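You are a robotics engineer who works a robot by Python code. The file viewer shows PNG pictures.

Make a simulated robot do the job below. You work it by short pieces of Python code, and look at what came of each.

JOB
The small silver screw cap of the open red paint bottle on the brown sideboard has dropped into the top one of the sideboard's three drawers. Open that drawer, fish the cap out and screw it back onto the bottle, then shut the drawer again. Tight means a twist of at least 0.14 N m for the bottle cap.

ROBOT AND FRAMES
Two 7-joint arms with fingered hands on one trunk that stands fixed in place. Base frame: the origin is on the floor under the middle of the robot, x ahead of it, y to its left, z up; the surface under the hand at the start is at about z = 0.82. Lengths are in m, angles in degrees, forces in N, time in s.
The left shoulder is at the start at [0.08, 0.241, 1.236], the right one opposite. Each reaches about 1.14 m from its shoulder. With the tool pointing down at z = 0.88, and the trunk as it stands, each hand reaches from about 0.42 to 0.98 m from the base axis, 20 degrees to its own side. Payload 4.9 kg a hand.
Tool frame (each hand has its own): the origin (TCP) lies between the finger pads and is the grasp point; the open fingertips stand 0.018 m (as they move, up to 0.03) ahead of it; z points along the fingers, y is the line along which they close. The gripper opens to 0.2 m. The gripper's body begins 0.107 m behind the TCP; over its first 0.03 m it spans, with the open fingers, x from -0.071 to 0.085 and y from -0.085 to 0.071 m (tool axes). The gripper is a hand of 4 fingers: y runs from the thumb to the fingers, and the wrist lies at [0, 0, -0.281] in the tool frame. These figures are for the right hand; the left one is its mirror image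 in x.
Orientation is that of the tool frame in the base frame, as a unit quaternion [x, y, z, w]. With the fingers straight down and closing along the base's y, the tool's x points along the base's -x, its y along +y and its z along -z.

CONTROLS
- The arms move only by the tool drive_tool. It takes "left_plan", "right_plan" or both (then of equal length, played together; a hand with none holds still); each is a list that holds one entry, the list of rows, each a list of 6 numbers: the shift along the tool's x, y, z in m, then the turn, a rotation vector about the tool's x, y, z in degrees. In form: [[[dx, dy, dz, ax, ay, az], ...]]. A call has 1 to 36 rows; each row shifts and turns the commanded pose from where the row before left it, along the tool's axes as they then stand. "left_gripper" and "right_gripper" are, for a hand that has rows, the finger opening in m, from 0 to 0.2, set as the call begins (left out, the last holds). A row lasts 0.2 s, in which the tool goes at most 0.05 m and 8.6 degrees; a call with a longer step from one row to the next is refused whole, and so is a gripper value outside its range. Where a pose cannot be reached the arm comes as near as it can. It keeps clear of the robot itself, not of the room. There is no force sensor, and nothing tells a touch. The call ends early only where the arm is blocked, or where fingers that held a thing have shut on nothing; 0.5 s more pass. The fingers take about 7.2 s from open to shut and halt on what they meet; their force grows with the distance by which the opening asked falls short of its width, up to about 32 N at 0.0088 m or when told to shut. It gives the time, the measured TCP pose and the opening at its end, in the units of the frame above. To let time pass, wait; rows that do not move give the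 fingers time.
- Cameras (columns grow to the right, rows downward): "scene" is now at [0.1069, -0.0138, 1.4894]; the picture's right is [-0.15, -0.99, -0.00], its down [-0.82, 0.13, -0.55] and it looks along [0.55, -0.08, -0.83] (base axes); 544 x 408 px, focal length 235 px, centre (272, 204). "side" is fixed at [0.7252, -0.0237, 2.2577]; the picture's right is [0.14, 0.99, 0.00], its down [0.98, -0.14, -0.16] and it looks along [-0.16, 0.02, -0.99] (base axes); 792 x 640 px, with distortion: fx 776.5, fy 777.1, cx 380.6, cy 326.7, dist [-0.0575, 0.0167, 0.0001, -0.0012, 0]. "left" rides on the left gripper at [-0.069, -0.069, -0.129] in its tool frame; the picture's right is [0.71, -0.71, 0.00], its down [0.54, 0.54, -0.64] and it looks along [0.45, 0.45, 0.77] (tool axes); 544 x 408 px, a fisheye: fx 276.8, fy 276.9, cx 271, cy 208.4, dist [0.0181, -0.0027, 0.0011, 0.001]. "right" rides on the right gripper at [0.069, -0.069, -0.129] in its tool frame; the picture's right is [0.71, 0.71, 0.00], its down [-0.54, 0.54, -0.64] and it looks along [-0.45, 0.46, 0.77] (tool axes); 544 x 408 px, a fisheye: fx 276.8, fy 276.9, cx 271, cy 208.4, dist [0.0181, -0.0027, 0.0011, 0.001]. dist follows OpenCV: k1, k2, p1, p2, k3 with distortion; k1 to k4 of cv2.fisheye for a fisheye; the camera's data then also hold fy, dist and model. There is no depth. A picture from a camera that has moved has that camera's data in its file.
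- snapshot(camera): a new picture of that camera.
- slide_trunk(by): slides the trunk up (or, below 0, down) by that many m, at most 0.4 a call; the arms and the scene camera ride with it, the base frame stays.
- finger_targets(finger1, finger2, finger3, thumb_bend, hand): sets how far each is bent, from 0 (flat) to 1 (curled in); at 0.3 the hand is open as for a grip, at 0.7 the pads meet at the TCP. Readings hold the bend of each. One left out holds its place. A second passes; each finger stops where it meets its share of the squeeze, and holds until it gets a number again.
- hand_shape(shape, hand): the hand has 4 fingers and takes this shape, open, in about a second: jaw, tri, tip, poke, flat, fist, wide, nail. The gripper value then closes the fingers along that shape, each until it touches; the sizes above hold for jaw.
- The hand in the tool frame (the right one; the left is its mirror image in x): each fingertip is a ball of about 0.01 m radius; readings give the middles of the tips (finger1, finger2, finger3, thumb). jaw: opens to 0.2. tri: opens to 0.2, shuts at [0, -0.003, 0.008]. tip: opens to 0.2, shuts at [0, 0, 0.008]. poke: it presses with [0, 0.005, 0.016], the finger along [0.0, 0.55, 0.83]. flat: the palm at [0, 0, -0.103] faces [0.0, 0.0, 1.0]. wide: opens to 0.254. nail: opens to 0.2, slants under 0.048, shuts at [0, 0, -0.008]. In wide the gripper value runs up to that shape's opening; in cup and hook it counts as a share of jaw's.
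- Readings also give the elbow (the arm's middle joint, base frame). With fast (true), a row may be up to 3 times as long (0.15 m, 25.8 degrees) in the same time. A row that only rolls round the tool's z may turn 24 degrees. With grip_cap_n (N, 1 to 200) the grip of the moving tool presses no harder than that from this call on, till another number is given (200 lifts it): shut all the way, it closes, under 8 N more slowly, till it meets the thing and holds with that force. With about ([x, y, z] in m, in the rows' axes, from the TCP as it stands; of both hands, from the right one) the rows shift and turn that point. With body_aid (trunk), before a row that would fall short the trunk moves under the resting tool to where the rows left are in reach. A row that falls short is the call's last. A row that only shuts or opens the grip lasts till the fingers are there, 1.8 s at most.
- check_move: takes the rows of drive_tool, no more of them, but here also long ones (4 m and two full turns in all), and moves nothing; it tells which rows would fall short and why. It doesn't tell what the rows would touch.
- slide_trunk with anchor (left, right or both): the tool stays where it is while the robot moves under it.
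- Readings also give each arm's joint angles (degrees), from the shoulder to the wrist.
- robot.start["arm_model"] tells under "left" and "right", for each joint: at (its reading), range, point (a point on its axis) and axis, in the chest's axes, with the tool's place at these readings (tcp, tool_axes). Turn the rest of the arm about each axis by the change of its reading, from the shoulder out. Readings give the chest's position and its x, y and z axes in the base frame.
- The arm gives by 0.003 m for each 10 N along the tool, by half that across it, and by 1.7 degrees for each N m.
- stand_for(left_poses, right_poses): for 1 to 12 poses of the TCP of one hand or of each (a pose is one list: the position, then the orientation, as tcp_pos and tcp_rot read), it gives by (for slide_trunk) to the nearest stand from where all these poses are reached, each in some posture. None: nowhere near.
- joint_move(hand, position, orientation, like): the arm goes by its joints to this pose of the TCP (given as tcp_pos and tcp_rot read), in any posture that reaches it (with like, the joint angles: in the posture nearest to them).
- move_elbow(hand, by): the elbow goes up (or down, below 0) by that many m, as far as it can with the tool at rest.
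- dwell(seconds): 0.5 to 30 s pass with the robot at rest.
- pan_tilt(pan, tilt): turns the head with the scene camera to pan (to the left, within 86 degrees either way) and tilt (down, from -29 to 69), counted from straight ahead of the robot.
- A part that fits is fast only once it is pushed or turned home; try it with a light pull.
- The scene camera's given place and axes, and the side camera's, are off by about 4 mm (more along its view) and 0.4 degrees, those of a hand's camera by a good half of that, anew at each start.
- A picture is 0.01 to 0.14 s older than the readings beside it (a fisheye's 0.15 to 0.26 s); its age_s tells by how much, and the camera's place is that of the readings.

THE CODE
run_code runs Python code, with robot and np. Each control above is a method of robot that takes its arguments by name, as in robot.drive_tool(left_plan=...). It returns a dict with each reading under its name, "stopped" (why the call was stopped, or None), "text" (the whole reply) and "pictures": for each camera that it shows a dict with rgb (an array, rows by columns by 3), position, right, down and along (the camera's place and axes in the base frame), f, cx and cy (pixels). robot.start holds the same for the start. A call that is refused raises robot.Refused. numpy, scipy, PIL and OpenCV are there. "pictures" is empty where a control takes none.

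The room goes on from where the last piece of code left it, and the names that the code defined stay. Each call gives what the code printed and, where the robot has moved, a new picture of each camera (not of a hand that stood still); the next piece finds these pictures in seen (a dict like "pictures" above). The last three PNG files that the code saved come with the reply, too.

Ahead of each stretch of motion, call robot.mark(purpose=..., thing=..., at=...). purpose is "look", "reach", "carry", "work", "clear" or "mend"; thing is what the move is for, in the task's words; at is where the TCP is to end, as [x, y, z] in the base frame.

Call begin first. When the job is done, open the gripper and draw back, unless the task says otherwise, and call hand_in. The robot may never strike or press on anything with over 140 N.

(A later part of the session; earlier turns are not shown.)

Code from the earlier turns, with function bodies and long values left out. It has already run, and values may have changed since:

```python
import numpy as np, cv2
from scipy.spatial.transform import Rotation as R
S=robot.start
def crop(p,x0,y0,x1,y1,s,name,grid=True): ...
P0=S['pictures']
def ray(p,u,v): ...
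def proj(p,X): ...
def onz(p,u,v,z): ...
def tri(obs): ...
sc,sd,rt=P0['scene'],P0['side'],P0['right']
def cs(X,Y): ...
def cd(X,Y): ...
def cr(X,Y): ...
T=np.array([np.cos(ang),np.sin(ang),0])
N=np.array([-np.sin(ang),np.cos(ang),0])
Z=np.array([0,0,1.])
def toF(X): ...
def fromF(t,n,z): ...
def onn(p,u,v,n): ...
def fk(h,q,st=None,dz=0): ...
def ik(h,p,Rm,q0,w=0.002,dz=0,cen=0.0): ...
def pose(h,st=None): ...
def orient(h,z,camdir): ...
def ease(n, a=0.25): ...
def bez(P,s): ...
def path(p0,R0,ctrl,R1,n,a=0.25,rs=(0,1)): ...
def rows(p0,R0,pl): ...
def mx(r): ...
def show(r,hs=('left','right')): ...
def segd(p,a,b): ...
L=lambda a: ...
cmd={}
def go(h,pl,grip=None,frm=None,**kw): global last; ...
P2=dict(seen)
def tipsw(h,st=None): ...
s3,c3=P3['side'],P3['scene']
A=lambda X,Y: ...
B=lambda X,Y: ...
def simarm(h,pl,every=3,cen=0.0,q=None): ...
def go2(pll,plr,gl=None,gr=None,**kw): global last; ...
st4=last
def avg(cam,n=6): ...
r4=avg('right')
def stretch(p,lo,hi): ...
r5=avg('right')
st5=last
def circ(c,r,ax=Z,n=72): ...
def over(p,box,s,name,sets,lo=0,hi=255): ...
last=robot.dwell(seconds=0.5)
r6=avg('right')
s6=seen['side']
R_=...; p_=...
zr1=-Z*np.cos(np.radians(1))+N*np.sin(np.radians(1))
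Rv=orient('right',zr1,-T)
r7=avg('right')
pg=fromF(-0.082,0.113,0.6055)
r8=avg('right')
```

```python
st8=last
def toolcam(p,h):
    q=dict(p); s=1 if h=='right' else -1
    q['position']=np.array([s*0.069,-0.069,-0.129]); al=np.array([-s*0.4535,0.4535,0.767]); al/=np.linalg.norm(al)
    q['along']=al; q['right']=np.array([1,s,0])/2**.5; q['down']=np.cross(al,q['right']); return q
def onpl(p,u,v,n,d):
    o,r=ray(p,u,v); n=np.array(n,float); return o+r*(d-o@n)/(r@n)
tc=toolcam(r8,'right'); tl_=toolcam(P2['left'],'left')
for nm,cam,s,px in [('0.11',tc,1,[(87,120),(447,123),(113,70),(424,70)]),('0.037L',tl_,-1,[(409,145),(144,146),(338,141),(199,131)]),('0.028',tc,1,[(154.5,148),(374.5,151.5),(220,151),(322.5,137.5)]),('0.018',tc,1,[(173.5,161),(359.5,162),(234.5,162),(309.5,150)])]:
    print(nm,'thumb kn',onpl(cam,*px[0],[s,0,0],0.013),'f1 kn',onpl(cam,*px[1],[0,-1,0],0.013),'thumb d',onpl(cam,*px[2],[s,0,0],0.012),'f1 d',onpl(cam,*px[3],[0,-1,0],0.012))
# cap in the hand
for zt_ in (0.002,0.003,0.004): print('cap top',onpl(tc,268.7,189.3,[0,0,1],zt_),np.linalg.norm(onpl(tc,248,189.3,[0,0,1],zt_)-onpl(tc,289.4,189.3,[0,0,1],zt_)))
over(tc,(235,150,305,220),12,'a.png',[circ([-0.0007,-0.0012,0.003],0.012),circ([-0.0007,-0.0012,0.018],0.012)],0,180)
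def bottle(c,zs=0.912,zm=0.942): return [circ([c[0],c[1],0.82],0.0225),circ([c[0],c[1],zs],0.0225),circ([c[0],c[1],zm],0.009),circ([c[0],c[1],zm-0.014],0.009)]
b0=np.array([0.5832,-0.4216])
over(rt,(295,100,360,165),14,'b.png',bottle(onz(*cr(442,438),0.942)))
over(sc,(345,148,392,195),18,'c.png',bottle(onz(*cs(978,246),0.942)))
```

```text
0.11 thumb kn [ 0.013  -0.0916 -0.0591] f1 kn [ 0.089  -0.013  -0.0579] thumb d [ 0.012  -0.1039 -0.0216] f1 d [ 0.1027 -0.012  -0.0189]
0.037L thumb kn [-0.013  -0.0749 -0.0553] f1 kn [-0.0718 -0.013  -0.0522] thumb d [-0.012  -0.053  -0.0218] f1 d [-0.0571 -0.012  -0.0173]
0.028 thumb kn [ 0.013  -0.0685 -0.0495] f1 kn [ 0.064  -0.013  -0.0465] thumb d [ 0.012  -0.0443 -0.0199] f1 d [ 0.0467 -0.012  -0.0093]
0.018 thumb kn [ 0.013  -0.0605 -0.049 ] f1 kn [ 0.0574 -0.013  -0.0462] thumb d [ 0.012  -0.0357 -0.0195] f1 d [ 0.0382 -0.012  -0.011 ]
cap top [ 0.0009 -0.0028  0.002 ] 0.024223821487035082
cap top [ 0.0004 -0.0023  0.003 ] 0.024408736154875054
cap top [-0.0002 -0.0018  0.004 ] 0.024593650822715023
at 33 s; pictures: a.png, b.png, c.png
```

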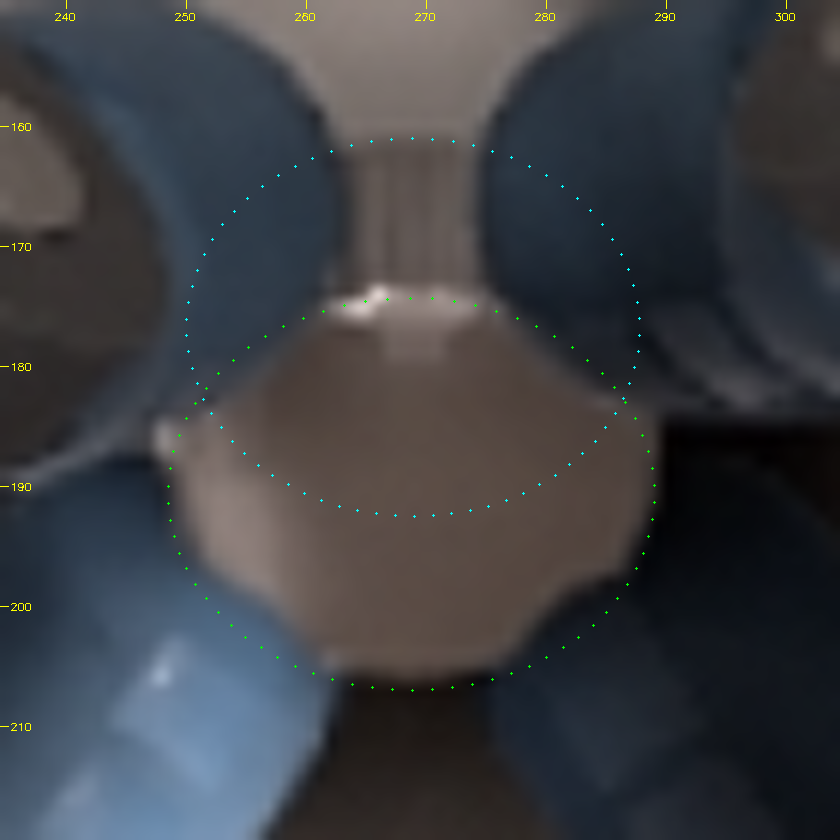

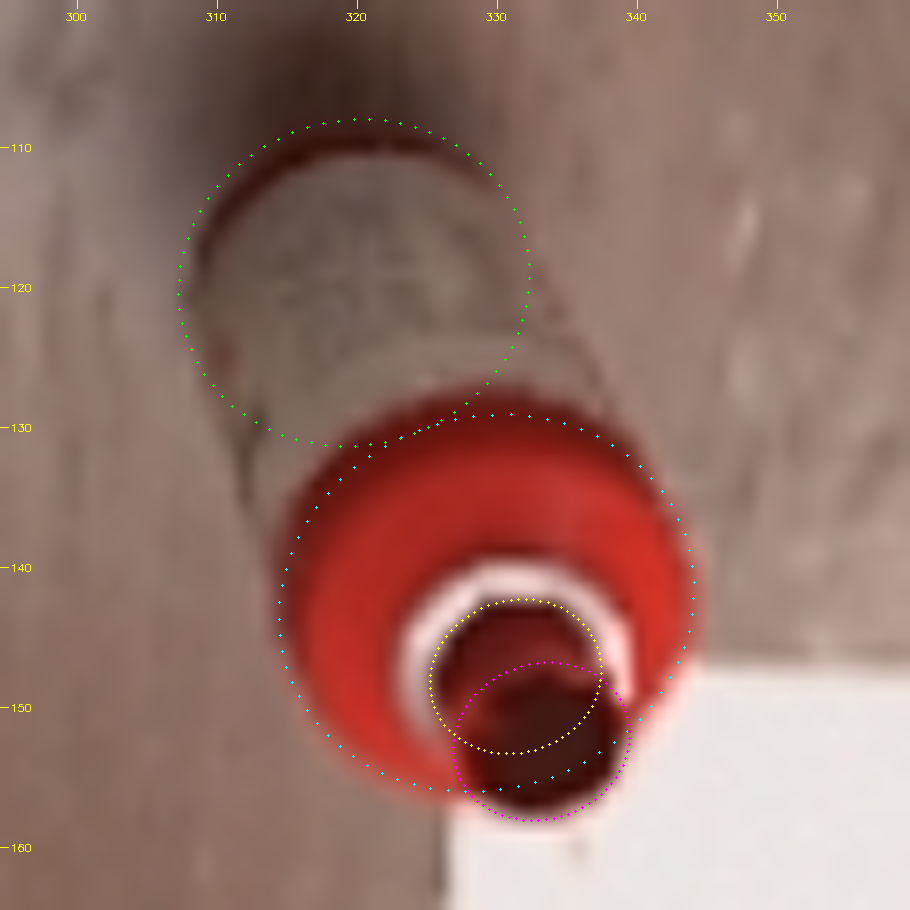

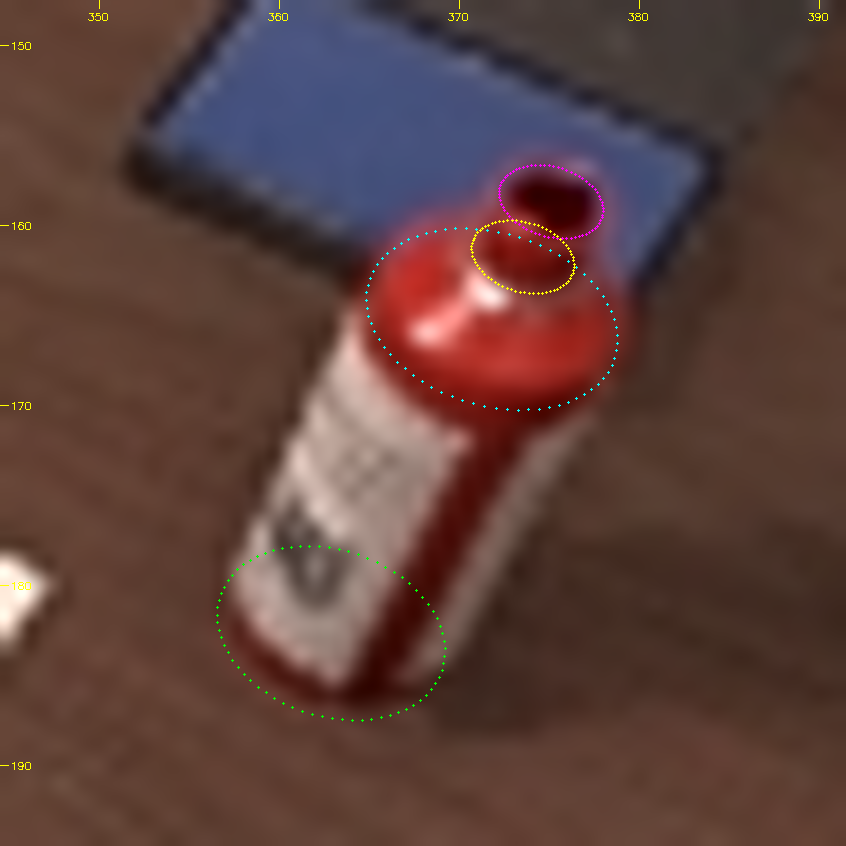

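```python
tr=[0.010,0.018,0.028,0.037,0.046,0.056,0.11]
def finger(r,thumb=False):
    kn=np.array([np.interp(r,tr,[0.051,0.0574,0.064,0.070,0.076,0.082,0.089]),np.interp(r,tr,[-.046,-.047,-.048,-.05,-.052,-.054,-.058])])
    di=np.array([np.interp(r,tr,[0.03,0.038,0.047,0.055,0.063,0.072,0.103]),np.interp(r,tr,[-.01,-.011,-.012,-.014,-.015,-.016,-.019])])
    if thumb: kn=kn+[.003,-.002]; di=di+[-.001,-.007]
    J=[np.array([0.056,-0.113]),kn,di,np.array([r,0.008])]; rad=[0.015,0.0145,0.013,0.0105]; out=[]
    for i in range(3):
        for s in np.linspace(0,1,7): out.append(np.r_[J[i]*(1-s)+J[i+1]*s,rad[i] if s==0 else rad[i+1] if s==1 else 0.011])
    return np.array(out)
def handpts(r):
    P=[]
    for k,d in enumerate([(1,0),(0,1),(-1,0),(0,-1)]):
        f=finger(r,k==3); P.append(np.c_[f[:,0]*d[0],f[:,0]*d[1],f[:,1],f[:,2]])
    pal=[[0.046*np.cos(a),0.046*np.sin(a),-0.127,0.023] for a in np.arange(8)*np.pi/4]+[[0,0,-0.2,0.03],[0,0,-0.281,0.04]]
    return np.vstack(P+[np.array(pal)])
rf=np.vstack([finger(0.018),finger(0.018,True)]); rf=np.c_[rf[:,0],0.945-rf[:,1],rf[:,2]]
def evalhold(tl,dep):
    z_=np.array([np.cos(np.radians(tl)),0,-np.sin(np.radians(tl))]); Rm=orient('left',z_,[0,1,0]); p=dep*z_
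    for r in np.arange(0.06,0.009,-0.0005):
        H=handpts(r); W=p+H[:,:3]@Rm.T; rad=np.hypot(W[:,0],W[:,1])
        if (rad[:84]-0.010).min()<0.0225: break
    zc=0.823-(W[:,2]-H[:,3]).min(); W[:,2]+=zc
    D=np.hypot(rad[:,None]-rf[None,:,0],W[:,2][:,None]-rf[None,:,1])-H[:,3][:,None]-rf[None,:,2]
    cz=[(W[21*k+np.argmin(rad[21*k:21*k+21])].round(3)) for k in range(4)]
    return r,zc,D.min(),cz
for tl in (5,10,15,20,25):
    for dep in (-0.008,0.01,0.02,0.03,0.04):
        r,zc,cl,cz=evalhold(tl,dep); print(tl,dep,'r',round(r,4),'zc',round(zc,4),'clear',round(cl,4),cz[0],cz[1],cz[2],cz[3])
```

```text
5 -0.008 r 0.0455 zc 0.8856 clear 0.0004 [ 0.003 -0.032  0.918] [-0.003 -0.032  0.854] [-0.003  0.032  0.854] [0.003 0.032 0.918]
5 0.01 r 0.04 zc 0.8847 clear -0.0001 [ 0.017 -0.03   0.914] [ 0.015 -0.028  0.855] [0.015 0.028 0.855] [0.011 0.032 0.916]
5 0.02 r 0.031 zc 0.8825 clear 0.0007 [ 0.02  -0.029  0.909] [ 0.015 -0.029  0.853] [0.015 0.029 0.853] [0.012 0.03  0.912]
5 0.03 r 0.0225 zc 0.8834 clear -0.0001 [ 0.009 -0.034  0.917] [ 0.01  -0.032  0.851] [0.01  0.032 0.851] [0.014 0.029 0.911]
5 0.04 r 0.014 zc 0.8842 clear -0.0013 [ 0.014 -0.031  0.914] [ 0.009 -0.031  0.852] [0.009 0.031 0.852] [0.015 0.029 0.912]
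10 -0.008 r 0.045 zc 0.8796 clear 0.0029 [ 0.006 -0.032  0.911] [-0.006 -0.032  0.848] [-0.006  0.032  0.848] [0.006 0.032 0.911]
10 0.01 r 0.042 zc 0.8814 clear 0.0005 [ 0.02  -0.032  0.91 ] [ 0.013 -0.03   0.849] [0.013 0.03  0.849] [0.014 0.034 0.913]
10 0.02 r 0.034 zc 0.8798 clear -0.0003 [ 0.022 -0.031  0.907] [ 0.016 -0.028  0.848] [0.016 0.028 0.848] [0.015 0.032 0.91 ]
10 0.03 r 0.023 zc 0.8767 clear 0.0032 [ 0.012 -0.034  0.909] [ 0.017 -0.028  0.846] [0.017 0.028 0.846] [0.016 0.029 0.904]
10 0.04 r 0.016 zc 0.8762 clear 0.0041 [ 0.017 -0.032  0.906] [ 0.012 -0.03   0.844] [0.012 0.03  0.844] [0.017 0.03  0.904]
15 -0.008 r 0.044 zc 0.8731 clear 0.0061 [ 0.008 -0.031  0.903] [-0.008 -0.031  0.843] [-0.008  0.031  0.843] [0.008 0.031 0.903]
15 0.01 r 0.044 zc 0.8777 clear -0.0007 [ 0.022 -0.033  0.906] [ 0.009 -0.031  0.843] [0.009 0.031 0.843] [0.017 0.035 0.909]
15 0.02 r 0.0365 zc 0.8773 clear -0.0011 [ 0.025 -0.032  0.904] [ 0.016 -0.028  0.844] [0.016 0.028 0.844] [0.017 0.034 0.908]
15 0.03 r 0.0265 zc 0.8759 clear 0.0025 [ 0.015 -0.036  0.909] [ 0.017 -0.028  0.843] [0.017 0.028 0.843] [0.019 0.032 0.904]
15 0.04 r 0.0175 zc 0.8746 clear 0.001 [ 0.014 -0.036  0.908] [ 0.008 -0.031  0.84 ] [0.008 0.031 0.84 ] [0.019 0.031 0.902]
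20 -0.008 r 0.043 zc 0.8683 clear 0.0047 [ 0.01  -0.03   0.897] [-0.01 -0.03  0.84] [-0.01  0.03  0.84] [0.01  0.03  0.897]
20 0.01 r 0.045 zc 0.8756 clear -0.0024 [ 0.025 -0.034  0.903] [ 0.006 -0.032  0.84 ] [0.006 0.032 0.84 ] [0.016 0.038 0.91 ]
20 0.02 r 0.039 zc 0.8757 clear -0.002 [ 0.027 -0.034  0.902] [ 0.013 -0.03   0.84 ] [0.013 0.03  0.84 ] [0.02  0.035 0.906]
20 0.03 r 0.03 zc 0.8746 clear 0.0013 [ 0.013 -0.04   0.913] [ 0.017 -0.028  0.839] [0.017 0.028 0.839] [0.021 0.034 0.903]
20 0.04 r 0.02 zc 0.8741 clear -0.0066 [ 0.017 -0.037  0.907] [ 0.011 -0.03   0.838] [0.011 0.03  0.838] [0.022 0.033 0.901]
25 -0.008 r 0.042 zc 0.8646 clear 0.0024 [ 0.013 -0.03   0.891] [-0.013 -0.03   0.838] [-0.013  0.03   0.838] [0.013 0.03  0.891]
25 0.01 r 0.0455 zc 0.874 clear -0.0038 [ 0.027 -0.034  0.899] [ 0.003 -0.032  0.837] [0.003 0.032 0.837] [0.019 0.038 0.907]
25 0.02 r 0.042 zc 0.8764 clear -0.0041 [ 0.03  -0.036  0.902] [ 0.013 -0.03   0.838] [0.013 0.03  0.838] [0.02  0.039 0.911]
25 0.03 r 0.0335 zc 0.8763 clear -0.0084 [ 0.017 -0.042  0.915] [ 0.016 -0.028  0.838] [0.016 0.028 0.838] [0.024 0.036 0.905]
25 0.04 r 0.0225 zc 0.875 clear -0.0144 [ 0.001 -0.042  0.921] [ 0.017 -0.027  0.837] [0.017 0.027 0.837] [0.025 0.034 0.901]
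at 33 s; pictures: none, as the robot has not moved
```

```python
bxy=onz(*cd(151,312),0.941)+(-0.002*T+0.001*N); print(bxy,onz(*cr(442,438),0.941),onz(*cs(978,246),0.941))
bxy=np.array([0.5815,-0.4225,0])
def holdR(az,side,tl=15):
    hd=np.array([np.cos(np.radians(az)),np.sin(np.radians(az)),0]); z_=hd*np.cos(np.radians(tl))-Z*np.sin(np.radians(tl))
    return orient('left',z_,side*np.cross(Z,hd)),hd
la,lR=cmd['left']; ra,rR=cmd['right']
for az in (-50,-70):
  for side in (1,-1):
    Rh,hd=holdR(az,side); pre=bxy+Z*0.905-0.075*hd
    pll=path(la,lR,[la+0.12*N,la+0.12*N+0.36*Z,pre-0.15*hd+0.08*Z,pre],Rh,30,rs=(0.15,0.9))
    print(az,side); simarm('left',pll,10)
    print(robot.check_move(left_plan=[rows(la,lR,pll+[(bxy+Z*0.875-0.008*hd,Rh)])])['text'].split('\n')[0])
for pre_rot in (80,100):
    Rs=R.from_rotvec(Z*np.radians(pre_rot)).as_matrix()@orient('right',-Z,-T); ph=bxy+Z*1.02
    plr=path(ra,rR,[ra+0.3*Z-0.01*N,ra+0.5*Z,ph+0.02*Z+0.15*(T+N),ph],Rs,20,rs=(0.35,1))
    q=simarm('right',plr,5); simarm('right',[(bxy+0.95*Z,Rs)],q=q)
    print(robot.check_move(right_plan=[rows(ra,rR,plr+[(bxy+0.95*Z,Rs)])+[[0,0,0,0,0,24]]*15])['text'].split('\n')[0])
print([toF(p).round(3) for p,_ in plr]); print([toF(p).round(3) for p,_ in pll])
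```

```text
[ 0.5794 -0.4223  0.941 ] [ 0.5822 -0.4235  0.941 ] [ 0.5879 -0.4219  0.941 ]
-50 1
9 [ -86.   51.  147.  133.   55. -115.   54.] 0.0314 elbow [ 0.1232 -0.0828  0.9292]
19 [-99.  98. 135. 140.  18. -87.  79.] 0.0 elbow [ 0.0419 -0.2034  1.2682]
29 [-91. 102. 139. 112.  14. -65.  86.] 0.0 elbow [ 0.0988 -0.2013  1.2977]
left hand would fall short: row 7, 8, 9, 10, 15, 16, 17, 18, 19, 20, 21, 22, 23, 24, 25, 26, 27, 28, 29, 30, 31 (row 7: joint 3, 6 at its end (1 is at the shoulder); short by 0.019 m and 0.0 degrees; the last pose is in reach with the trunk moved by 0.05 m; with body_aid the robot looks for a place from which the rows are in reach)
-50 -1
9 [ -88.   49.  147.  132.   58. -115.   25.] 0.0065 elbow [ 0.1133 -0.0705  0.9154]
19 [-107.   84.  127.  139.   22.  -86.  -41.] 0.0001 elbow [-0.0185 -0.1897  1.1649]
29 [-104.   88.  124.  112.   16.  -59.  -71.] 0.0 elbow [ 0.0075 -0.1985  1.194 ]
left hand would fall short: row 7, 8, 9, 19, 20, 21, 22, 23, 24, 25, 26, 27, 28, 29, 30, 31 (row 7: joint 3, 6 at its end (1 is at the shoulder); short by 0.019 m and 0.0 degrees; the last pose is in reach with the trunk moved by 0.05 m; with body_aid the robot looks for a place from which the rows are in reach)
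-70 1
9 [ -87.   48.  144.  133.   55. -115.   57.] 0.0001 elbow [ 0.1186 -0.0639  0.9097]
19 [ -97.   73.  115.  135.   11. -104.  104.] 0.0 elbow [ 0.0667 -0.1818  1.0898]
29 [-93.  80. 116. 108.   4. -85. 114.] 0.0 elbow [ 0.0946 -0.1958  1.1407]
left hand would fall short: row 7, 18, 19, 20, 21, 22, 23, 24, 25, 26, 27, 28, 29, 30, 31 (row 7: joint 3, 6 at its end (1 is at the shoulder); short by 0.01 m and 0.0 degrees; the last pose is in reach with the trunk moved by 0.1 m; with body_aid the robot looks for a place from which the rows are in reach)
-70 -1
9 [ -88.   45.  145.  129.   62. -115.   28.] 0.0 elbow [ 0.111  -0.0461  0.893 ]
19 [-107.   47.  111.  132.   37.  -95.   -9.] 0.0 elbow [ 0.0237 -0.0719  0.9198]
29 [-102.   45.   91.  108.   24.  -75.  -28.] 0.0 elbow [ 0.0529 -0.0754  0.9195]
left hand would fall short: row 7, 8, 18, 19, 20, 21, 22, 23, 24, 25, 26, 27, 28, 29, 30, 31 (row 7: joint 3, 6 at its end (1 is at the shoulder); short by 0.01 m and 0.0 degrees; the last pose is in reach with the trunk moved by 0.1 m; with body_aid the robot looks for a place from which the rows are in reach)
4 [  31.   81. -113.  107.   75.  -71.   -9.] 0.0 elbow [ 0.4759 -0.4305  1.149 ]
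9 [ 38.  97. -93. 117.  95. -84. -30.] 0.0001 elbow [ 0.4529 -0.4829  1.2856]
14 [ 64.  96. -84. 118.  99. -93. -94.] 0.0001 elbow [ 0.3139 -0.6177  1.291 ]
19 [  74.   94.  -84.  114.   96.  -94. -130.] 0.0 elbow [ 0.2406 -0.6567  1.2687]
0 [  74.   89.  -90.  115.   89.  -90. -129.] 0.0 elbow [ 0.2401 -0.6581  1.2301]
right hand would fall short: row 34, 35, 36 (row 34: joint 6, 7 at its end (1 is at the shoulder); short by 0.001 m and 7.0 degrees; another posture of the arm reaches the last pose; with body_aid the robot looks for a place from which the rows are in reach)
4 [  31.   81. -113.  107.   75.  -71.   -9.] 0.0 elbow [ 0.4759 -0.4305  1.149 ]
9 [ 38.  97. -93. 117.  95. -84. -35.] 0.0001 elbow [ 0.453  -0.4829  1.2851]
14 [  63.   96.  -83.  118.   99.  -93. -109.] 0.0001 elbow [ 0.3148 -0.6179  1.2863]
19 [  74.   93.  -84.  114.   95.  -95. -150.] 0.0 elbow [ 0.2412 -0.6568  1.263 ]
0 [  74.   88.  -90.  115.   89.  -91. -149.] 0.0 elbow [ 0.24   -0.658   1.2244]
right hand would fall short: row 35, 36 (row 35: joint 6, 7 at its end (1 is at the shoulder); short by 0.002 m and 11.0 degrees; another posture of the arm reaches the last pose; with body_aid the robot looks for a place from which the rows are in reach)
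[array([-0.082,  0.113,  0.61 ]), array([-0.082,  0.112,  0.625]), array([-0.082,  0.112,  0.649]), array([-0.082,  0.111,  0.683]), array([-0.083,  0.109,  0.727]), array([-0.084,  0.108,  0.776]), array([-0.086,  0.105,  0.824]), array([-0.089,  0.101,  0.872]), array([-0.096,  0.094,  0.92 ]), array([-0.107,  0.082,  0.966]), array([-0.127,  0.061,  1.005]), array([-0.155,  0.031,  1.03 ]), array([-0.188, -0.003,  1.039]), array([-0.221, -0.039,  1.039]), array([-0.255, -0.073,  1.034]), array([-0.285, -0.105,  1.029]), array([-0.309, -0.129,  1.025]), array([-0.326, -0.146,  1.022]), array([-0.336, -0.156,  1.02 ]), array([-0.34, -0.16,  1.02])]
[array([-0.004,  0.235,  0.677]), array([-0.004,  0.241,  0.677]), array([-0.004,  0.251,  0.68 ]), array([-0.004,  0.264,  0.687]), array([-0.005,  0.277,  0.701]), array([-0.007,  0.288,  0.72 ]), array([-0.011,  0.296,  0.746]), array([-0.018,  0.298,  0.777]), array([-0.028,  0.295,  0.807]), array([-0.039,  0.287,  0.835]), array([-0.052,  0.275,  0.861]), array([-0.067,  0.259,  0.884]), array([-0.083,  0.24 ,  0.903]), array([-0.1  ,  0.219,  0.919]), array([-0.118,  0.196,  0.932]), array([-0.136,  0.172,  0.942]), array([-0.155,  0.148,  0.949]), array([-0.173,  0.122,  0.953]), array([-0.191,  0.097,  0.955]), array([-0.209,  0.071,  0.954]), array([-0.227,  0.045,  0.952]), array([-0.244,  0.019,  0.947]), array([-0.261, -0.007,  0.941]), array([-0.275, -0.03 ,  0.933]), array([-0.286, -0.049,  0.926]), array([-0.294, -0.064,  0.919]), array([-0.301, -0.076,  0.913]), array([-0.305, -0.085,  0.909]), array([-0.307, -0.09 ,  0.906]), array([-0.308, -0.091,  0.905])]
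at 33 s; pictures: scene, side
```

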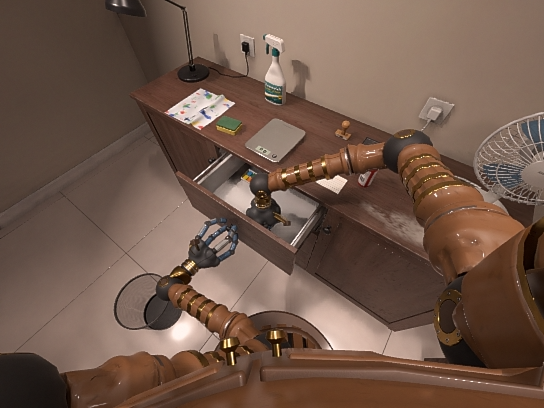

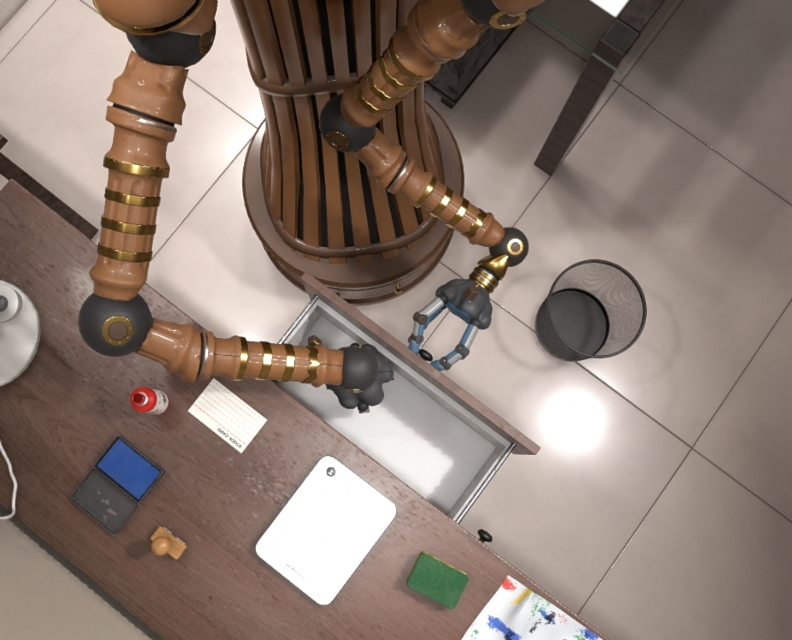

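```python
def handmin(h,p,Rm,r=0.05):
    H=handpts(r); W=p+H[:,:3]@Rm.T; return (W[:,2]-H[:,3]).min()
for az,side in ((-65,1),(-65,-1)):
  Rh,hd=holdR(az,side); pre=bxy+Z*0.92-0.11*hd
  for f in [(0.0,0.20,0.93),(0.0,0.12,0.95),(-0.05,0.12,0.95)]:
    Rm_,_=holdR(-50,side); mid=fromF(*f)
    pll=path(la,lR,[la+0.075*N,la+0.06*N+0.1*Z,la+0.05*N+0.27*Z,mid],Rm_,30,rs=(0.15,1))
    print(az,side,f,robot.check_move(left_plan=[rows(la,lR,pll)])['text'].split('\n')[0][:150])
    qm=simarm('left',pll,30)
    for seed in ([-40,25,10,110,30,-60,60+90*side],[-15,28,-15,110,0,-55,90+90*side],[-60,25,35,110,30,-60,60+90*side]):
        qq,e=ik('left',pre,Rh,np.array(seed,float),w=0.01)
        ss=np.linspace(0,1,15); F=[fk('left',qm+(qq-qm)*s) for s in ss]
        print('    ',qq.round(0),round(e,3),F[-1][2][3],'dev',round(max(segd(a[0],mid,pre) for a in F),3),'minz',round(min(handmin('left',a[0],a[1]) for a in F),3),toF(F[7][0]))
```

```text
-65 1 (0.0, 0.2, 0.93) every row is in reach
29 [ -79.   48.  116.  137.   36. -115.  145.] 0.0 elbow [ 0.1793 -0.0663  0.9253]
     [-107.   29.   82.  115.   27.  -68.  172.] 0.058 [0.054  0.019  0.8468] dev 0.061 minz 0.867 [-0.09    0.0445  0.9339]
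     [-107.   29.   82.  115.   27.  -68.  172.] 0.058 [0.054  0.019  0.8468] dev 0.061 minz 0.867 [-0.09    0.0445  0.9339]
     [-107.   29.   82.  115.   27.  -68.  172.] 0.058 [0.054  0.019  0.8468] dev 0.061 minz 0.867 [-0.09    0.0445  0.9339]
-65 1 (0.0, 0.12, 0.95) every row is in reach
29 [ -74.   64.  111.  132.   18. -112.  132.] 0.0 elbow [ 0.2265 -0.1259  1.0256]
     [-107.   29.   82.  115.   27.  -68.  172.] 0.058 [0.054  0.019  0.8468] dev 0.051 minz 0.867 [-0.0946  0.0077  0.9424]
     [-107.   29.   82.  115.   27.  -68.  172.] 0.058 [0.054  0.019  0.8468] dev 0.051 minz 0.867 [-0.0946  0.0077  0.9424]
     [-107.   29.   82.  115.   27.  -68.  172.] 0.058 [0.054  0.019  0.8468] dev 0.051 minz 0.867 [-0.0946  0.0077  0.9424]
-65 1 (-0.05, 0.12, 0.95) left hand would fall short: row 26, 27, 28, 29 (row 26: the arm would meet the other arm; short by 0.011 m and 3.0 degrees; the last pose is in reach 
29 [ -80.   69.  116.  136.   16. -110.  127.] 0.0 elbow [ 0.1873 -0.1566  1.061 ]
     [-107.   29.   82.  115.   27.  -68.  172.] 0.058 [0.054  0.019  0.8468] dev 0.057 minz 0.867 [-0.1105  0.0109  0.9508]
     [-107.   29.   82.  115.   27.  -68.  172.] 0.058 [0.054  0.019  0.8468] dev 0.057 minz 0.867 [-0.1105  0.0109  0.9508]
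     [-107.   29.   82.  115.   27.  -68.  172.] 0.058 [0.054  0.019  0.8468] dev 0.057 minz 0.867 [-0.1105  0.0109  0.9508]
-65 -1 (0.0, 0.2, 0.93) every row is in reach
29 [-101.   24.  121.  137.   51.  -94.  -13.] 0.0 elbow [0.0832 0.0777 0.8177]
     [-51.   8.   8. 116.  27. -53.  21.] 0.0 [0.1481 0.1679 0.7978] dev 0.116 minz 0.864 [-0.0822  0.0155  1.0016]
     [-24.   8. -21. 116.  26. -52.  25.] 0.0 [0.1666 0.1873 0.7983] dev 0.148 minz 0.864 [-0.0724  0.006   1.0341]
     [-74.   9.  34. 116.  27. -55.  17.] 0.0 [0.1307 0.1483 0.7993] dev 0.088 minz 0.864 [-0.0921  0.025   0.9735]
-65 -1 (0.0, 0.12, 0.95) every row is in reach
29 [-91.  21. 100. 132.  44. -86.  -7.] 0.0 elbow [0.1175 0.0908 0.8144]
     [-51.   8.   8. 116.  27. -53.  21.] 0.0 [0.1481 0.1679 0.7978] dev 0.078 minz 0.864 [-0.1079 -0.0109  0.9878]
     [-24.   8. -21. 116.  26. -52.  25.] 0.0 [0.1666 0.1873 0.7983] dev 0.104 minz 0.864 [-0.0997 -0.0192  1.0138]
     [-74.   9.  34. 116.  27. -55.  17.] 0.0 [0.1307 0.1483 0.7993] dev 0.057 minz 0.864 [-0.116  -0.0032  0.9659]
-65 -1 (-0.05, 0.12, 0.95) left hand would fall short: row 26, 27, 28, 29 (row 26: the arm would meet the other arm; short by 0.011 m and 3.0 degrees; the last pose is in reach 
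29 [-102.   28.  109.  136.   39.  -87.  -11.] 0.0 elbow [0.0763 0.0422 0.8335]
     [-51.   8.   8. 116.  27. -53.  21.] 0.0 [0.1481 0.1679 0.7978] dev 0.111 minz 0.864 [-0.1242 -0.0162  1.0242]
     [-24.   8. -21. 116.  26. -52.  25.] 0.0 [0.1666 0.1873 0.7983] dev 0.147 minz 0.864 [-0.1133 -0.0249  1.0588]
     [-74.   9.  34. 116.  27. -55.  17.] 0.0 [0.1307 0.1483 0.7993] dev 0.08 minz 0.864 [-0.1351 -0.0069  0.9935]
at 33 s; pictures: scene, side
```

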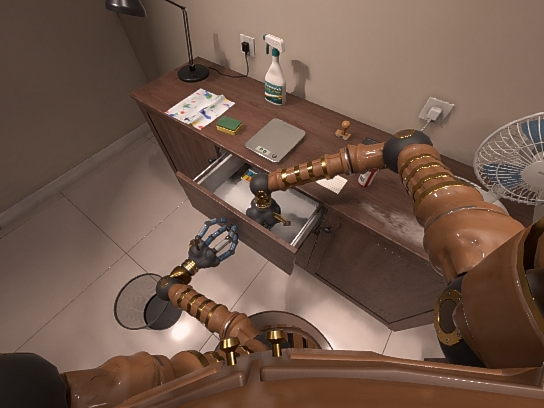

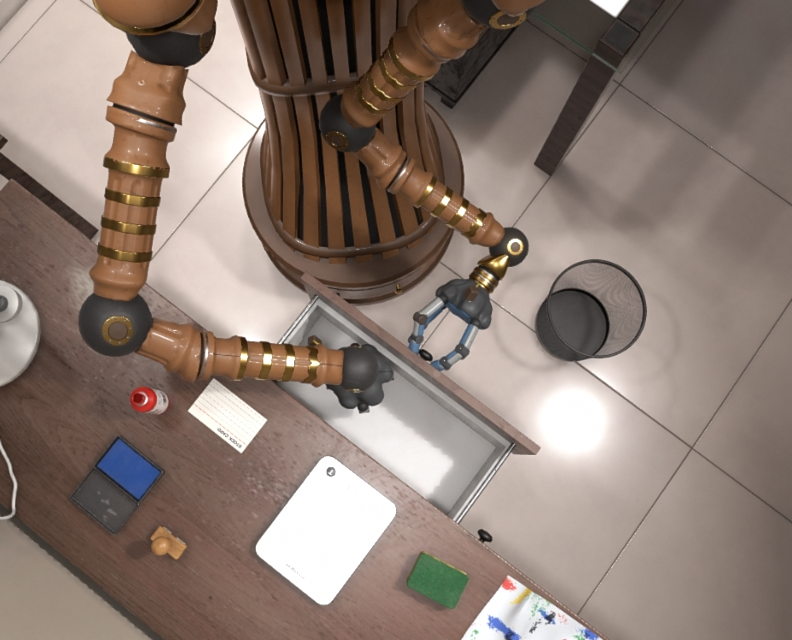

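```python
Rh,hd=holdR(-65,-1); Rm_,_=holdR(-52,-1); mid=fromF(0.0,0.12,0.945)
n=30
pll=[(la,lR)]*6+path(la,lR,[la+0.085*N,la+0.07*N+0.1*Z,la+0.06*N+0.29*Z,mid],Rm_,n-6,rs=(0.12,1))
Rs=R.from_rotvec(Z*np.radians(105)).as_matrix()@orient('right',-Z,-T); ph=bxy+Z*1.02
plr=path(ra,rR,[ra+0.3*Z-0.02*N,ra+0.5*Z-0.01*N,ph+0.02*Z+0.15*(T+N),ph],Rs,n,rs=(0.33,1))
print(mx(rows(la,lR,pll)),mx(rows(ra,rR,plr)))
def boxd(W,lo,hi):
    Fp=np.array([toF(w) for w in W]); return np.linalg.norm(np.maximum(0,np.maximum(np.array(lo)-Fp,Fp-np.array(hi))),axis=1)
def clr(p,Rm,r,h='left'):
    H=np.vstack([handpts(r),[(-1 if h=='left' else 1)*0.078,-0.078,-0.14,0.02]]); W=p+H[:,:3]@Rm.T
    return [round(float((boxd(W,lo,hi)-H[:,3]).min()),3) for lo,hi in [((-0.28,0.19,0.56),(0.28,0.207,0.797)),((-0.02,0.2,0.66),(0.014,0.237,0.694)),((-0.9,-0.42,0),(0.9,0,0.82)),((-0.1,-0.26,0.8),(0.1,-0.03,0.845))]]
for i in range(0,n,2): print(i,clr(*pll[i],0.054),clr(*plr[i],0.018,'right'),round(np.linalg.norm((pll[i][0]-plr[i][0])[:2]),3))
pre=bxy+Z*0.90-0.075*hd
print(robot.check_move(left_plan=[rows(la,lR,pll+[(pre,Rh),(bxy+0.874*Z-0.008*hd,Rh)])],right_plan=[rows(ra,rR,plr+[plr[-1]]*2)])['text'])
```

```text
(np.float64(0.0226), np.float64(5.8)) (np.float64(0.0322), np.float64(6.96))
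0 [0.004, 0.018, 0.211, 0.255] [0.01, 0.038, 0.042, 0.092] 0.143
2 [0.004, 0.018, 0.211, 0.255] [0.011, 0.039, 0.041, 0.083] 0.144
4 [0.004, 0.018, 0.211, 0.255] [0.014, 0.042, 0.038, 0.07] 0.146
6 [0.006, 0.018, 0.213, 0.257] [0.029, 0.067, 0.038, 0.065] 0.15
8 [0.021, 0.019, 0.228, 0.271] [0.039, 0.109, 0.045, 0.077] 0.167
10 [0.046, 0.029, 0.253, 0.291] [0.071, 0.162, 0.064, 0.081] 0.196
12 [0.06, 0.042, 0.267, 0.298] [0.119, 0.22, 0.095, 0.103] 0.22
14 [0.066, 0.053, 0.267, 0.297] [0.176, 0.284, 0.137, 0.131] 0.239
16 [0.057, 0.078, 0.262, 0.289] [0.233, 0.347, 0.177, 0.164] 0.27
18 [0.052, 0.105, 0.248, 0.275] [0.275, 0.399, 0.198, 0.186] 0.314
20 [0.053, 0.134, 0.234, 0.255] [0.306, 0.439, 0.2, 0.203] 0.357
22 [0.065, 0.164, 0.206, 0.23] [0.335, 0.474, 0.194, 0.224] 0.395
24 [0.081, 0.186, 0.173, 0.193] [0.358, 0.506, 0.187, 0.245] 0.417
26 [0.089, 0.197, 0.149, 0.165] [0.373, 0.53, 0.183, 0.26] 0.431
28 [0.091, 0.197, 0.137, 0.151] [0.382, 0.543, 0.182, 0.268] 0.439
every row is in reach
left fingertips at the last pose, as now bent (base frame): [[0.561, -0.439, 0.897], [0.609, -0.416, 0.898], [0.603, -0.404, 0.847], [0.555, -0.426, 0.847]]
right fingertips at the last pose, as now bent (base frame): [[0.585, -0.44, 1.015], [0.562, -0.426, 1.015], [0.576, -0.404, 1.016], [0.598, -0.417, 1.016]]
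at 33 s; pictures: scene, side
```

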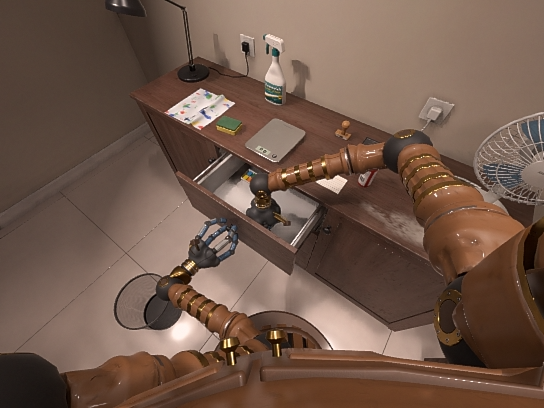

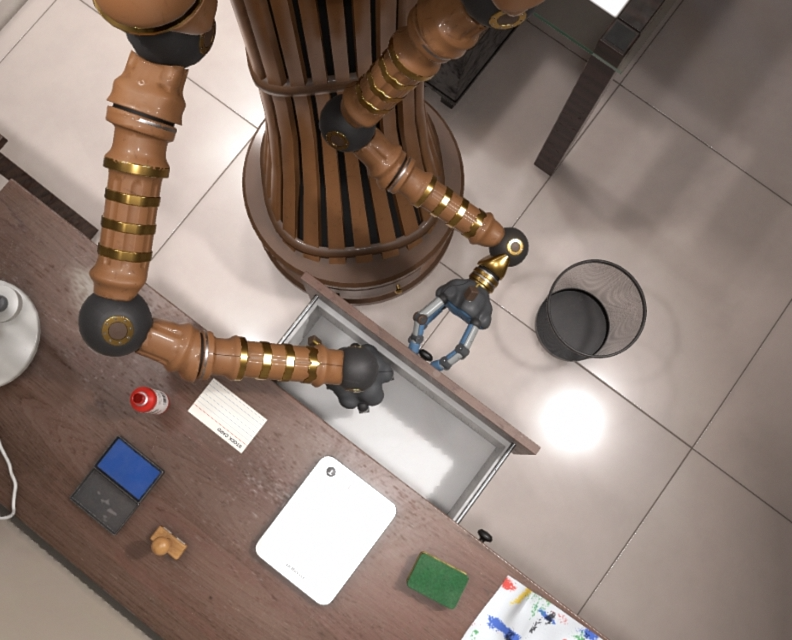

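```python
robot.mark(purpose='carry',thing='silver screw cap',at=L(ph))
go2(pll,plr,0.09,None)
```

```text
t 39.0 stopped None
left [0.6276 0.0143 0.9463] F [0.0009 0.1179 0.9463] z [ 0.5951 -0.7605 -0.2597] w 0.0903 jaw bend [0.52, 0.52, 0.52, 0.52]
  tips [[-0.0549, -0.0006, 0.0081], [0.0, 0.055, 0.0087], [0.0535, 0.0004, 0.0083], [0.0, -0.0545, 0.0081]]
  q [-88.2, 21.8, 99.0, 131.0, 45.1, -89.6, -9.0] elbow [0.1283, 0.0824, 0.8189]
right [ 0.581  -0.4218  1.0225] F [-0.3394 -0.1587  1.0225] z [ 0.0016 -0.0012 -1.    ] w 0.0201 jaw bend [0.67, 0.67, 0.67, 0.66]
  tips [[0.0188, -0.0007, 0.0068], [-0.0004, 0.0188, 0.0067], [-0.0192, -0.0001, 0.0066], [-0.0001, -0.0178, 0.0075]]
  q [74.3, 93.7, -83.4, 115.1, 95.9, -94.4, -153.6] elbow [0.2402, -0.6593, 1.2669]
chest [0.0042, -0.002, 1.2354]
left err [ 0.0022 -0.0008  0.0013] [-0.0848  0.1908  0.0997]
right err [-0.0005  0.0007  0.0025] [-0.0699 -0.0908 -0.0071]
at 39 s; pictures: scene, right, left, side
```

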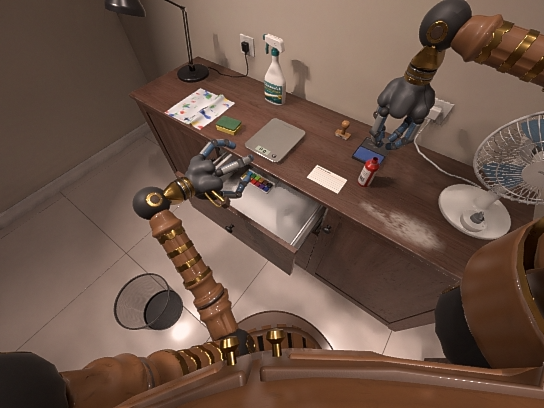

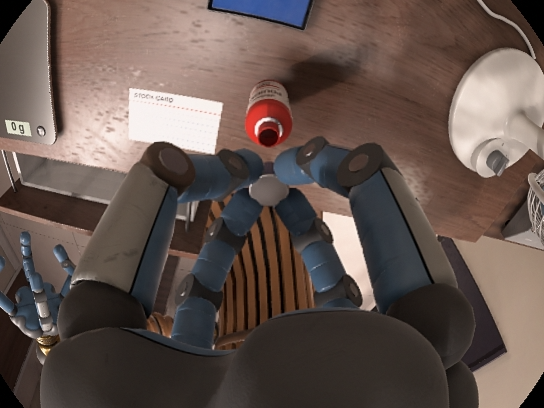

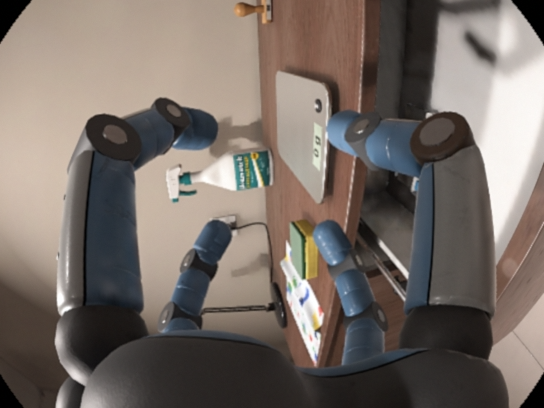

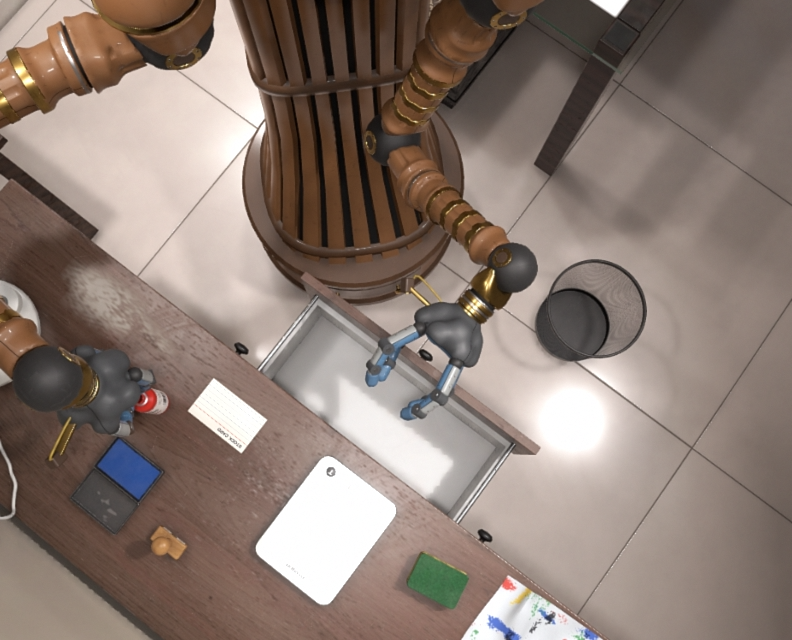

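```python
r9=avg('right'); st9=last; P9=dict(seen)
def wcam(p,h,ps):
    t=toolcam(p,h); a,Rm=ps; q=dict(p); q['position']=a+Rm@t['position']
    for k in ('right','down','along'): q[k]=Rm@t[k]
    return q
for nm,c_ in (('given',r9),('read',wcam(r9,'right',pose('right'))),('cmd',wcam(r9,'right',cmd['right']))):
    print(nm,onz(c_,268.3,136.5,0.940),tri([(c_,268.3,136.5),cd(151,312),cr(442,438)]))
over(r9,(230,70,310,160),11,'a.png',bottle(onz(r9,268.3,136.5,0.940),zm=0.94))
over(toolcam(r9,'right'),(235,150,305,220),12,'b.png',[circ([-0.0007,-0.0012,0.003],0.012),circ([-0.0007,-0.0012,0.018],0.012)],0,255)
pre=bxy+Z*0.90-0.08*hd; qm=np.array(last['left_joint angles'])
qq,e=ik('left',pre,Rh,np.array([-55,10,12,112,27,-53,21.]),w=0.01)
HR=handpts(0.018); WR=cmd['right'][0]+HR[:,:3]@cmd['right'][1].T; H=handpts(0.055)
print(qq.round(0))
for s in np.linspace(0,1,11):
    a=fk('left',qm+(qq-qm)*s); W=a[0]+H[:,:3]@a[1].T
    print(toF(a[0]),clr(a[0],a[1],0.055),round((np.linalg.norm(W[:,None]-WR[None],axis=2)-H[:,3][:,None]-HR[:,3][None]).min(),3),round((np.linalg.norm((W-bxy)[:,:2],axis=1)-H[:,3]-0.023).min(),3),a[2][3])
```

```text
given [ 0.5806 -0.4195  0.94  ] (array([ 0.5817, -0.4215,  0.9407]), [0.0018, 0.0003, 0.0018])
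read [ 0.5812 -0.4193  0.94  ] (array([ 0.5818, -0.4213,  0.9404]), [0.0019, 0.0005, 0.0017])
cmd [ 0.5826 -0.4205  0.94  ] (array([ 0.5821, -0.4216,  0.9394]), [0.0012, 0.0009, 0.001])
[-55.  10.  12. 110.  27. -50.  19.]
[0.0003 0.1239 0.9489] [0.094, 0.199, 0.14, 0.154] 0.334 0.37 [0.1253 0.0828 0.8181]
[-0.0123  0.0892  0.961 ] [0.108, 0.215, 0.122, 0.128] 0.301 0.338 [0.1347 0.0886 0.8171]
[-0.0297  0.0564  0.97  ] [0.126, 0.233, 0.112, 0.108] 0.267 0.305 [0.1426 0.0947 0.816 ]
[-0.0518  0.026   0.9756] [0.143, 0.246, 0.106, 0.094] 0.232 0.269 [0.1491 0.1012 0.8148]
[-0.0784 -0.0016  0.9771] [0.152, 0.255, 0.1, 0.084] 0.196 0.232 [0.1541 0.108  0.8135]
[-0.1091 -0.0261  0.9745] [0.16, 0.265, 0.096, 0.074] 0.159 0.193 [0.1576 0.1149 0.812 ]
[-0.1436 -0.0469  0.9675] [0.165, 0.275, 0.09, 0.065] 0.122 0.153 [0.1596 0.122  0.8103]
[-0.1816 -0.0635  0.9563] [0.167, 0.286, 0.078, 0.056] 0.09 0.113 [0.1602 0.1291 0.8085]
[-0.2226 -0.0756  0.941 ] [0.166, 0.298, 0.062, 0.058] 0.066 0.075 [0.1594 0.1363 0.8065]
[-0.2664 -0.0827  0.9221] [0.156, 0.301, 0.044, 0.083] 0.058 0.045 [0.1572 0.1435 0.8044]
[-0.3125 -0.0843  0.9   ] [0.137, 0.305, 0.022, 0.122] 0.074 0.04 [0.1536 0.1506 0.8022]
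at 39 s; pictures: a.png, b.png
```

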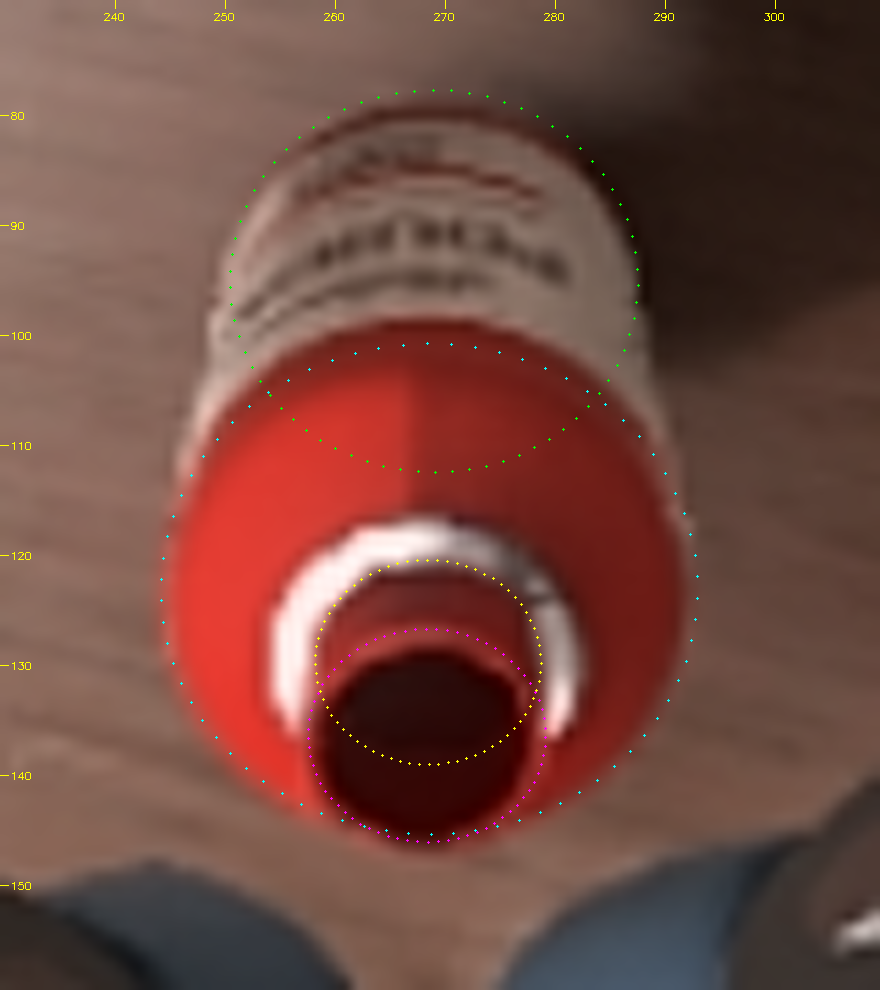

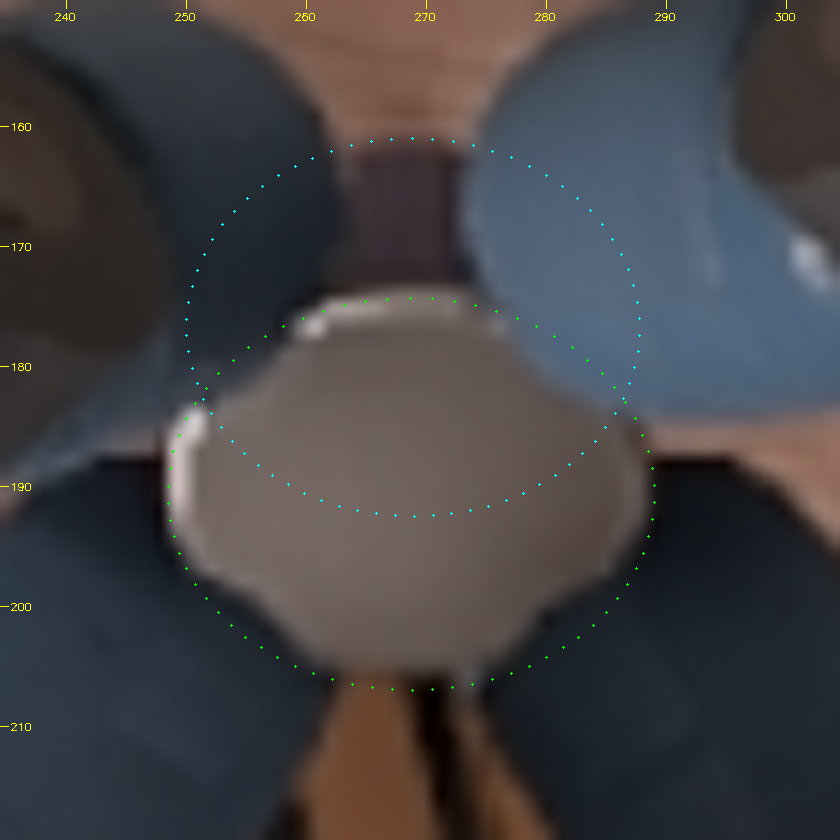

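```python
bxy=np.array([0.5815,-0.421,0]); pre=bxy+Z*0.905-0.085*hd
qq,e=ik('left',pre,Rh,np.array([-55,10,12,112,27,-53,21.]),w=0.01)
robot.mark(purpose='reach',thing='red paint bottle',at=L(bxy+0.874*Z-0.008*hd))
try:
    last=robot.joint_move(hand='left',position=L(pre),orientation=L(R.from_matrix(Rh).as_quat()),like=L(qq)); show(last); cmd['left']=(pre,Rh)
    p,Rm=pose('left'); print(p-pre,np.degrees(R.from_matrix(Rm@Rh.T).as_rotvec()))
except robot.Refused as ex: print('refused',ex)
```

```text
t 42.9 stopped None
left [ 0.5462 -0.3438  0.9048] F [-0.3092 -0.0789  0.9048] z [ 0.4102 -0.8741 -0.2601] w 0.0903 jaw bend [0.52, 0.52, 0.52, 0.52]
  tips [[-0.0549, -0.0006, 0.0081], [0.0, 0.055, 0.0087], [0.0535, 0.0004, 0.0083], [0.0, -0.0545, 0.0081]]
  q [-57.0, 9.2, 14.3, 112.5, 26.7, -51.4, 19.1] elbow [0.1517, 0.1534, 0.7986]
right [ 0.581  -0.4216  1.0226] F [-0.3393 -0.1586  1.0226] z [ 0.0016 -0.0012 -1.    ] w 0.02 jaw bend [0.67, 0.67, 0.67, 0.66]
  tips [[0.0188, -0.0007, 0.0068], [-0.0004, 0.0188, 0.0067], [-0.0192, -0.0001, 0.0066], [0.0004, -0.0176, 0.0084]]
  q [74.2, 93.8, -83.4, 115.1, 95.9, -94.4, -153.4] elbow [0.2402, -0.6593, 1.2669]
chest [0.0045, -0.0046, 1.2355]
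[ 0.0006  0.0002 -0.0002] [ 0.1353 -0.1055  0.1013]
at 43 s; pictures: scene, left, side
```

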